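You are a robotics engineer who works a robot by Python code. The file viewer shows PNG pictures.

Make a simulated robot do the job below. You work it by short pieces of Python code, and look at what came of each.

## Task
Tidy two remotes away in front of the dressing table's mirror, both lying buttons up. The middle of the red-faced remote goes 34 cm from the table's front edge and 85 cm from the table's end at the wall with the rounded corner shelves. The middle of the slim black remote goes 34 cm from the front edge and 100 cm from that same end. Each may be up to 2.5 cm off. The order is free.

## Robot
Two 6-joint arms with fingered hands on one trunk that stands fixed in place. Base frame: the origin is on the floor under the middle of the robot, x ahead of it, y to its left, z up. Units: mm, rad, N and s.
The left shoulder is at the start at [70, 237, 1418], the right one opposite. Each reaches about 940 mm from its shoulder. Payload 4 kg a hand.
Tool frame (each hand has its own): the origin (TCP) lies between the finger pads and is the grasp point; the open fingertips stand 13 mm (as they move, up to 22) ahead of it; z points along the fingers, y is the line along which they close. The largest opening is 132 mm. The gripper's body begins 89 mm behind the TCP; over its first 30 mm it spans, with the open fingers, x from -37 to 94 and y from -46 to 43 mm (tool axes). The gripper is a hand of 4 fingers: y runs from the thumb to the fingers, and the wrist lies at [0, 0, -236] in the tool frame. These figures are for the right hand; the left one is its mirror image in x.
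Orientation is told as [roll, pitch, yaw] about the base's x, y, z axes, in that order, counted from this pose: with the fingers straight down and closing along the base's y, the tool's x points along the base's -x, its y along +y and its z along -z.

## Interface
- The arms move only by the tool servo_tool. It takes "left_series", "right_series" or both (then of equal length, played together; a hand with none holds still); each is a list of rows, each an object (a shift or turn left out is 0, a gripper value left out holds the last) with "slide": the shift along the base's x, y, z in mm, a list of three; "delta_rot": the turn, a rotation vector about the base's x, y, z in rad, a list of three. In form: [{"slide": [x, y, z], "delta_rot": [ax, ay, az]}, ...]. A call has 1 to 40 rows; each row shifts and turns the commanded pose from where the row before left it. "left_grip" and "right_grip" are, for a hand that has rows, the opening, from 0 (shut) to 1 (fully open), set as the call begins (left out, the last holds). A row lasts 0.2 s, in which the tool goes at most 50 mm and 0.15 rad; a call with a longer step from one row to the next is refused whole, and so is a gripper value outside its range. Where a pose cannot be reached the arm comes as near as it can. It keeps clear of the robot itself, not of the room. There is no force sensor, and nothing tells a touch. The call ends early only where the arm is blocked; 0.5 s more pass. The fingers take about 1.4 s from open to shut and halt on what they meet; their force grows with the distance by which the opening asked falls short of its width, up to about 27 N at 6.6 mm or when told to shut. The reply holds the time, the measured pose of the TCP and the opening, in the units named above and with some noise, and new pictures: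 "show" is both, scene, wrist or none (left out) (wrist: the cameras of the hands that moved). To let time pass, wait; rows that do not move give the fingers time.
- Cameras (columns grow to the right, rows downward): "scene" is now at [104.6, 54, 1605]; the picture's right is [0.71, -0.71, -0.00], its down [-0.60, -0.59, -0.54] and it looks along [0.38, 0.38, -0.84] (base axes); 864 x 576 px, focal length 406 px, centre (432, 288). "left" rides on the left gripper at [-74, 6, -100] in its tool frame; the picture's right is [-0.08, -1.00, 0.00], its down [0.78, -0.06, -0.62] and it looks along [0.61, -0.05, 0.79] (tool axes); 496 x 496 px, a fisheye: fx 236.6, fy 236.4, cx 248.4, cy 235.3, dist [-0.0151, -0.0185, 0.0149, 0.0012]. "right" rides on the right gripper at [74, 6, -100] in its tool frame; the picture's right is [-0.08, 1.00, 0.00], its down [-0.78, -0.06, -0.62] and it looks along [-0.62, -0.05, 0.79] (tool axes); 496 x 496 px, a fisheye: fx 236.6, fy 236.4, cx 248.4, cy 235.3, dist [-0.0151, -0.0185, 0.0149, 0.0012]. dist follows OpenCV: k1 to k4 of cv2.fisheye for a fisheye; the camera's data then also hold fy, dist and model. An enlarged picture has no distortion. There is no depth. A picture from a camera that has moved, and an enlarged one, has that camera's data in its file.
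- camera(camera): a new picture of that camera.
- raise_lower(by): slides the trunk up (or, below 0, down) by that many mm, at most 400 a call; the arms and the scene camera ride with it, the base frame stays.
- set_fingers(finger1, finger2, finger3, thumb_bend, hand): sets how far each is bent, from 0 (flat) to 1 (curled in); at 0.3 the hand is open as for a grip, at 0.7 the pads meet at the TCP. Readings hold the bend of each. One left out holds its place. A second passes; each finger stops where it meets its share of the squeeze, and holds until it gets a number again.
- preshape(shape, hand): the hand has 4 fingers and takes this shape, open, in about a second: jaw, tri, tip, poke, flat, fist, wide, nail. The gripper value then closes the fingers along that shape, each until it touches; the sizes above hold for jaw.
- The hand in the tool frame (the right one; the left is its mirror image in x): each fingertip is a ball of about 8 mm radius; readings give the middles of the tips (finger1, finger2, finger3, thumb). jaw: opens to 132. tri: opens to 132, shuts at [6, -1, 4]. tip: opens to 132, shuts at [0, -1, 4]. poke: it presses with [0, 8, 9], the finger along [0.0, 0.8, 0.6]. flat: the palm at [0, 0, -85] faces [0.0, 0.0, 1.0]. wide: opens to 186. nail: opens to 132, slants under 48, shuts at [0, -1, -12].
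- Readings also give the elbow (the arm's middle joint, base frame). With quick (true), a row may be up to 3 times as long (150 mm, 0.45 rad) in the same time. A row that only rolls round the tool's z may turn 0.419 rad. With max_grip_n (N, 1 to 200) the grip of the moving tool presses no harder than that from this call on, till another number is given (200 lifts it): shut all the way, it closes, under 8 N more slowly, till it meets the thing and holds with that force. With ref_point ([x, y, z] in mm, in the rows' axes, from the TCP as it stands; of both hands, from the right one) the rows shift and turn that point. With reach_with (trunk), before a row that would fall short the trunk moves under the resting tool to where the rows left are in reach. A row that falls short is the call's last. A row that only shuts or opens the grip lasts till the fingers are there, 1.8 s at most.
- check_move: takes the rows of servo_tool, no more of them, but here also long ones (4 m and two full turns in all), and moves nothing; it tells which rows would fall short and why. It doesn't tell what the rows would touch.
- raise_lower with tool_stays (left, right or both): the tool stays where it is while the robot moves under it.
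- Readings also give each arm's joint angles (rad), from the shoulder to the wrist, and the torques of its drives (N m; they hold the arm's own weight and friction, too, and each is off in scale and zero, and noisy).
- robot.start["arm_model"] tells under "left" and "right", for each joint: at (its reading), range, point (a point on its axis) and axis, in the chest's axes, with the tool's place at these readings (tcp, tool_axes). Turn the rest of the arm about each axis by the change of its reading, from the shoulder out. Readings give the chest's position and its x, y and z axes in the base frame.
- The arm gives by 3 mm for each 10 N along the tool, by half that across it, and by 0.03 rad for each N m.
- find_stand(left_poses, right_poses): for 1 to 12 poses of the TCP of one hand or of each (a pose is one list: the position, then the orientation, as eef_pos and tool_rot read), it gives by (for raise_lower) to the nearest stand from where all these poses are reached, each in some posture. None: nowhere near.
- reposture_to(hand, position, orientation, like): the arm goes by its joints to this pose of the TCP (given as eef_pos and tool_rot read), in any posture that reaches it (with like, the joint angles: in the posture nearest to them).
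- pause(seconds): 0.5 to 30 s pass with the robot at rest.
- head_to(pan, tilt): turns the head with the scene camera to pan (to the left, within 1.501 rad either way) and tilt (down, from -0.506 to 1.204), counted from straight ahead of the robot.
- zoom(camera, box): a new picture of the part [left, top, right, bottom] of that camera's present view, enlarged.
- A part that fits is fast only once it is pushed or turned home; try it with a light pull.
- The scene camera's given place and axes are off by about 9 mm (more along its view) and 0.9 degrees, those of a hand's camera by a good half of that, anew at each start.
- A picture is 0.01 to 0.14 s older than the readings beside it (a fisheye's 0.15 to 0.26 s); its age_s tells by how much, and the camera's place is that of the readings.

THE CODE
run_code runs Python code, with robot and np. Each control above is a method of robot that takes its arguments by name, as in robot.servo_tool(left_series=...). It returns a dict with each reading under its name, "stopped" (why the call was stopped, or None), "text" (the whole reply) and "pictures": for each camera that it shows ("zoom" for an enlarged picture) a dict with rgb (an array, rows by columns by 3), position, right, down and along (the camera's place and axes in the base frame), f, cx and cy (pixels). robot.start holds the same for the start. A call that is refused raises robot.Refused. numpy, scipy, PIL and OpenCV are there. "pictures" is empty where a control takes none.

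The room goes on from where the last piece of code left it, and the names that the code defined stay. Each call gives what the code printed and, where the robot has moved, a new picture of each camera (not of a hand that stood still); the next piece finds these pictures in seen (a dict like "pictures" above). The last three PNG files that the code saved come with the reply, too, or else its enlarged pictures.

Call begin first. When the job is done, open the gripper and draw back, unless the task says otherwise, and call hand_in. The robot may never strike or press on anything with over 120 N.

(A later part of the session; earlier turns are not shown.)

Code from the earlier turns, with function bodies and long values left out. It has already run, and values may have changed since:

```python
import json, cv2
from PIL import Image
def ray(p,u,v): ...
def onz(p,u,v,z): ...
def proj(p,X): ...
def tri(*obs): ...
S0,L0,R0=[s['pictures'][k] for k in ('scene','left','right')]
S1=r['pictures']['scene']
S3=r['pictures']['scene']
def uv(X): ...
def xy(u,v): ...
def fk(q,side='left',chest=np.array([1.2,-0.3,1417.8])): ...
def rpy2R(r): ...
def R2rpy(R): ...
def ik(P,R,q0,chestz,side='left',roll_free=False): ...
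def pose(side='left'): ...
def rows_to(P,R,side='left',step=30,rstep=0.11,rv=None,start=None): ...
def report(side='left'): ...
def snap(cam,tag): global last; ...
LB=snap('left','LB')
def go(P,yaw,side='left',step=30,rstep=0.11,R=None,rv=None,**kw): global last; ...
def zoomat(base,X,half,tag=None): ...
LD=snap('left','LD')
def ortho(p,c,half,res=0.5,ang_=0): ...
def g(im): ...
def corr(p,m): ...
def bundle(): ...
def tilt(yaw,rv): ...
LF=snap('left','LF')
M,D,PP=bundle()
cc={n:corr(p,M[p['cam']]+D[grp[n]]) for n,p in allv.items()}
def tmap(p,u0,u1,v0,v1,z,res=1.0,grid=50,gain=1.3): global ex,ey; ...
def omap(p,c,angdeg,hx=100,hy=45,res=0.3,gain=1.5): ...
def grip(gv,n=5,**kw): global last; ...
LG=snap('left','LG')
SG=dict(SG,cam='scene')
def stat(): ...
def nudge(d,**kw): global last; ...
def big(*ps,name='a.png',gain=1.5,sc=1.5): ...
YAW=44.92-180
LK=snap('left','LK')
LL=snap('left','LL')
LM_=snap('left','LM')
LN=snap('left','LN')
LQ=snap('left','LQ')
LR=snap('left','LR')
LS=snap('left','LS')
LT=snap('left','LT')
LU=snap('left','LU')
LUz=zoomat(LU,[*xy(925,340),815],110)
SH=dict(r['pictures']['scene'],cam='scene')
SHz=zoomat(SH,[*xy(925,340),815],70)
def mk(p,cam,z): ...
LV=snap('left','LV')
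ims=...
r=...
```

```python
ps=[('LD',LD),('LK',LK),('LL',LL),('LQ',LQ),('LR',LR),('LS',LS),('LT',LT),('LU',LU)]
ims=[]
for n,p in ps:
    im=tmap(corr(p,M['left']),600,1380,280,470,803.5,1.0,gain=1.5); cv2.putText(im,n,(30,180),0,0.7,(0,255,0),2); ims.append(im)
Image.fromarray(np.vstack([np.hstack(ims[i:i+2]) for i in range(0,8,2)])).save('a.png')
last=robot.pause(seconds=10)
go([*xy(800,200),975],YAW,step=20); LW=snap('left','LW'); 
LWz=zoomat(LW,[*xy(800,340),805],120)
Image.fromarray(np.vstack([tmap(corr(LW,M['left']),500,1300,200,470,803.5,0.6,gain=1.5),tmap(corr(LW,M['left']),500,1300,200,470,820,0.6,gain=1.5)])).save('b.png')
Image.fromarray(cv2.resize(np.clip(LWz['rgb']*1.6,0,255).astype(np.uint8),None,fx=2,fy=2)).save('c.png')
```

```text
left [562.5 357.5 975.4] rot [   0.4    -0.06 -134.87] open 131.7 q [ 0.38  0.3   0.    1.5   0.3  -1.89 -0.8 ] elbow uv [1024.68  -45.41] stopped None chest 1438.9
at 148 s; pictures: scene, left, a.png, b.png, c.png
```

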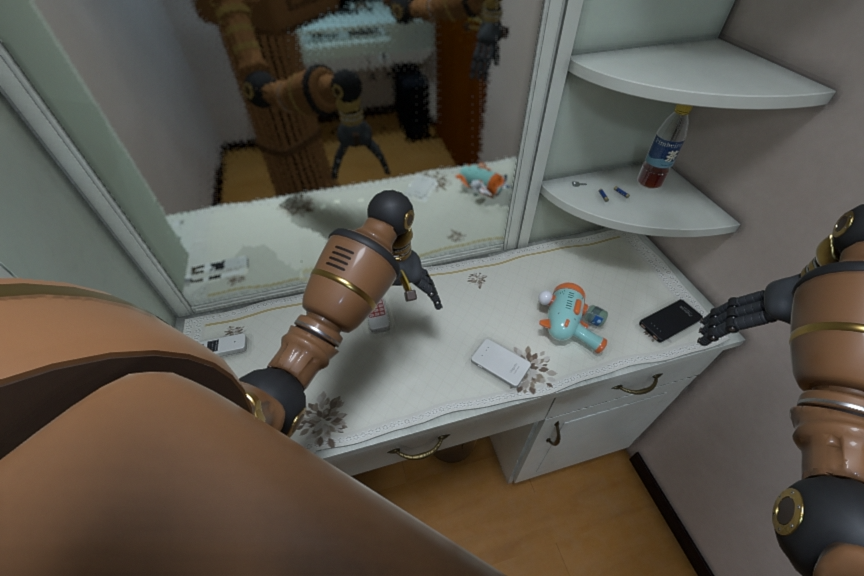

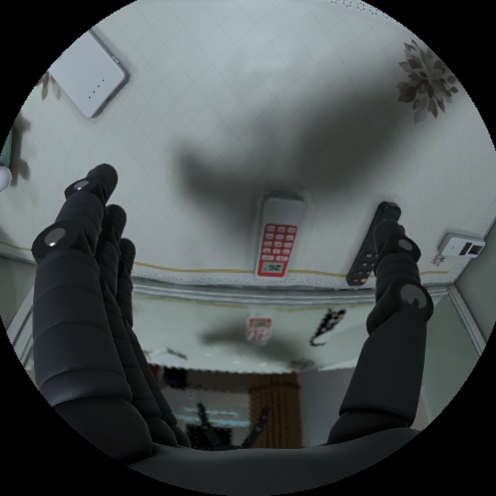

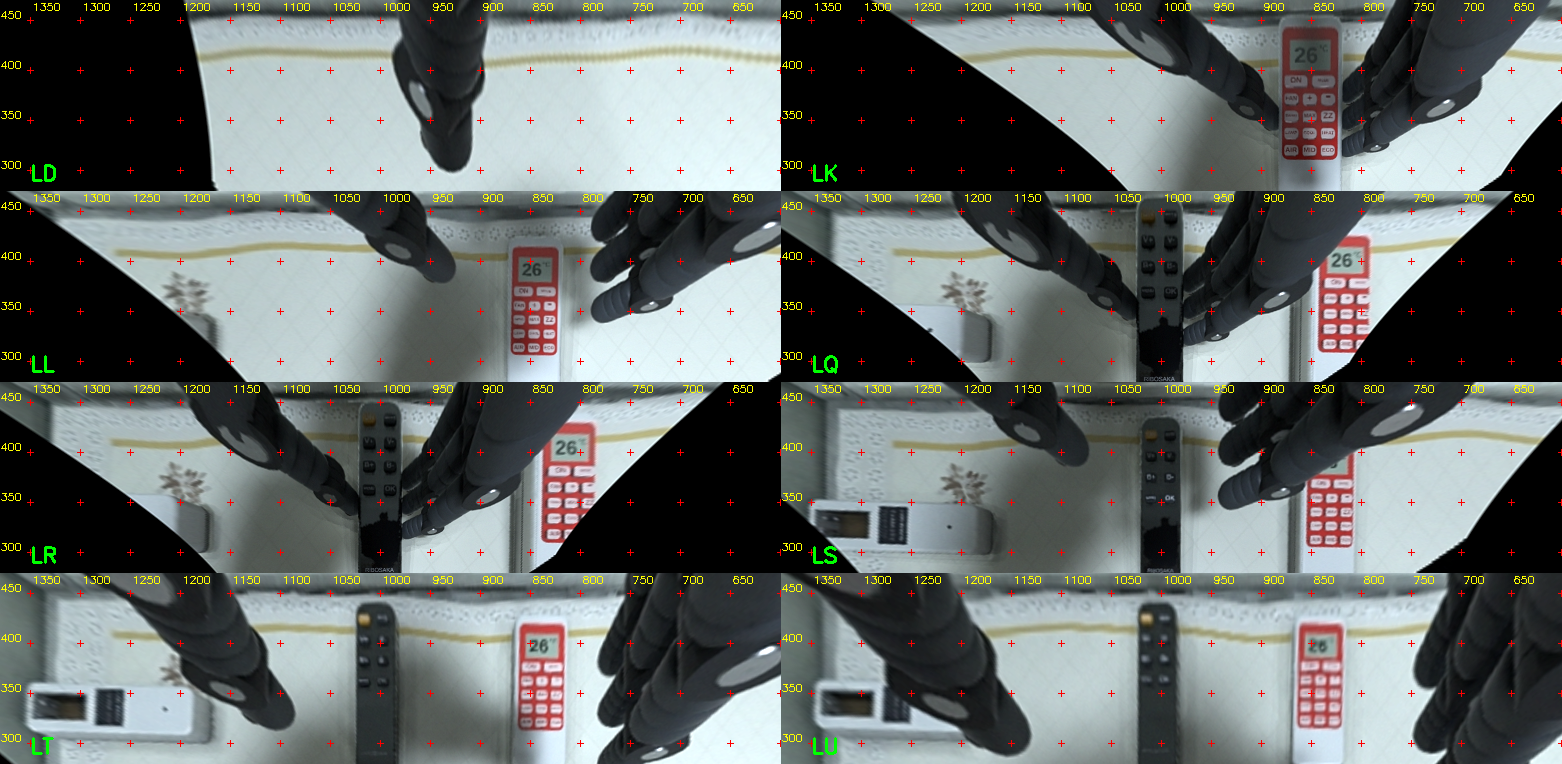

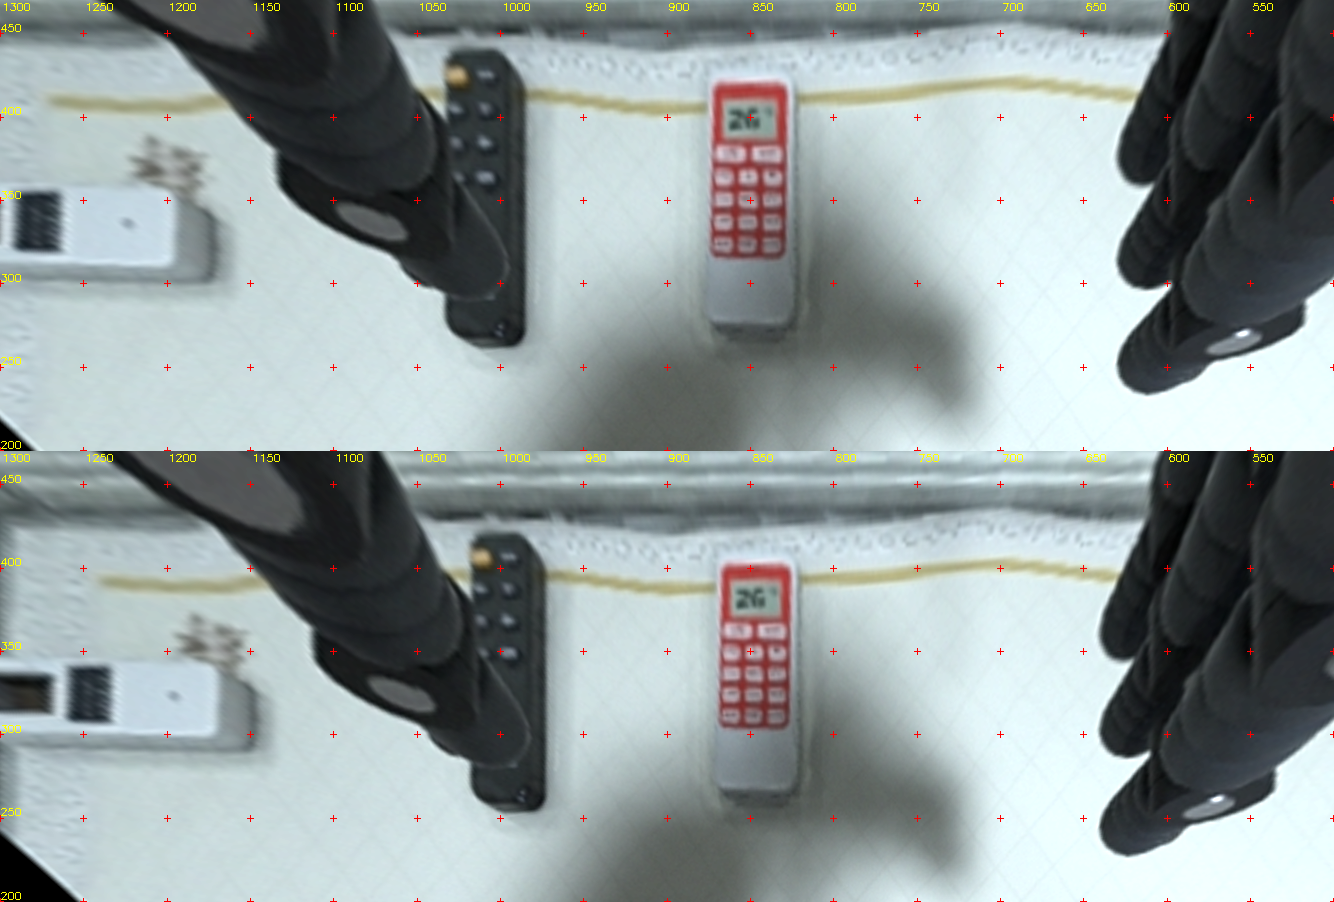

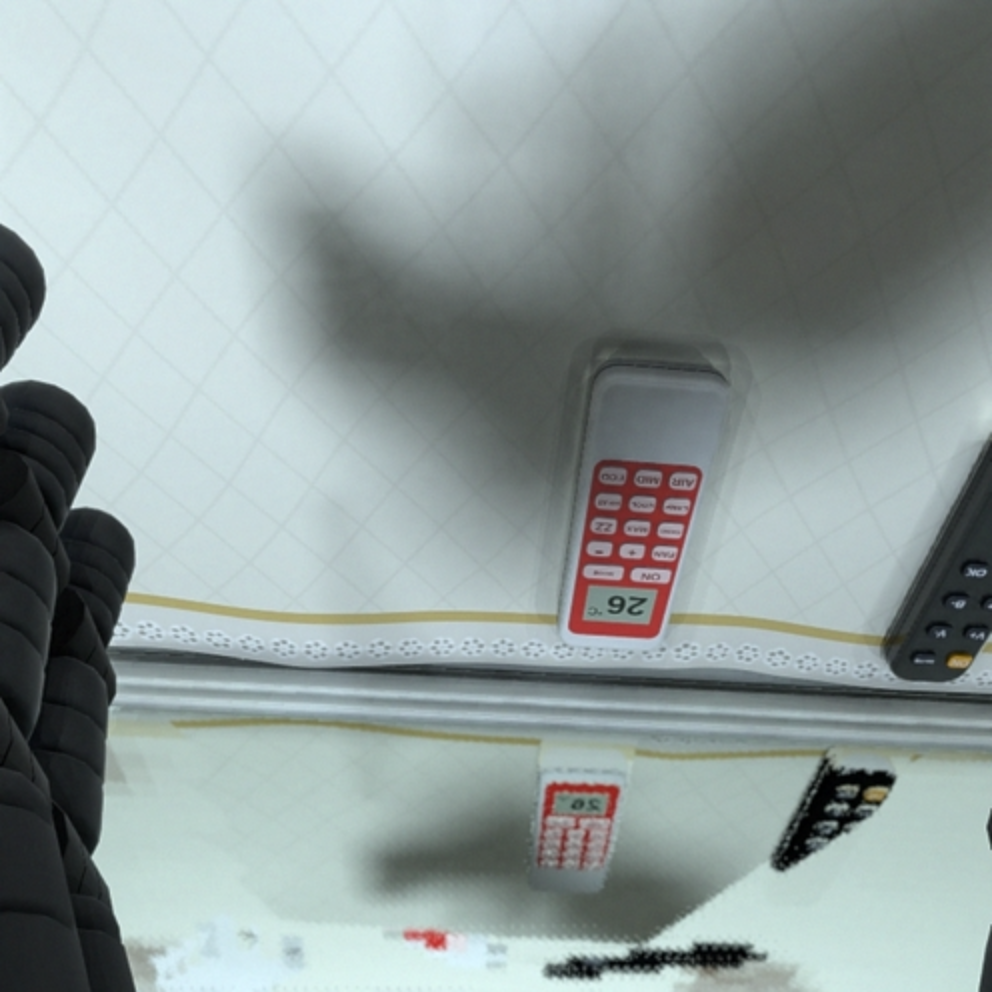

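```python
go([520,235,990],None,R=tilt(-135,[0,-15,0]),step=25)
last=robot.pause(seconds=1); report(); report('right')
```

```text
left [519.3 238.1 988.2] rot [  10.49   10.49 -133.84] open 131.7 q [ 0.12  0.    0.    1.94 -0.01 -1.8  -0.79] elbow uv [1013.24 -181.23] stopped None chest 1438.0
left [519.1 237.8 988.5] rot [  10.37   10.49 -133.84] open 131.7 q [ 0.12  0.    0.    1.94 -0.   -1.8  -0.78] elbow uv [1013.24 -181.23] stopped None chest 1438.0
right [ 689.3 -238.1 1079.9] rot [-0.23  0.17  0.  ] open 132.0 q [ 0.85  0.    0.    1.09  0.   -1.94 -1.57] elbow uv [ 519.99 -365.38] stopped None chest 1438.0
at 151 s; pictures: scene, left
```

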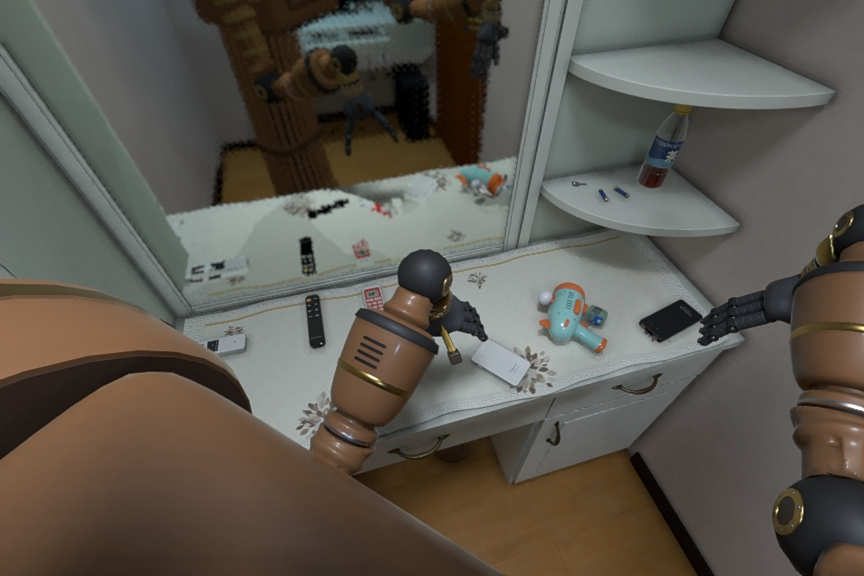

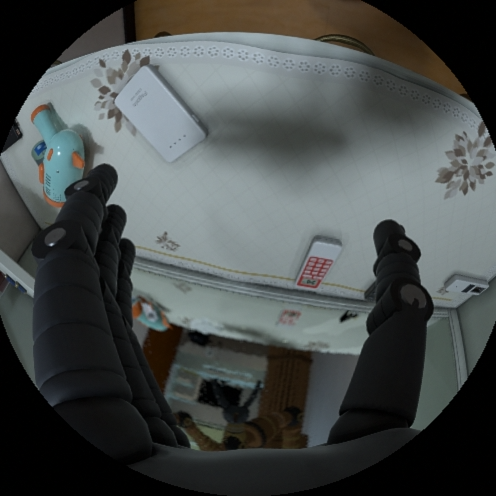

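Request:
hand_in()

```text
Handed in.
```

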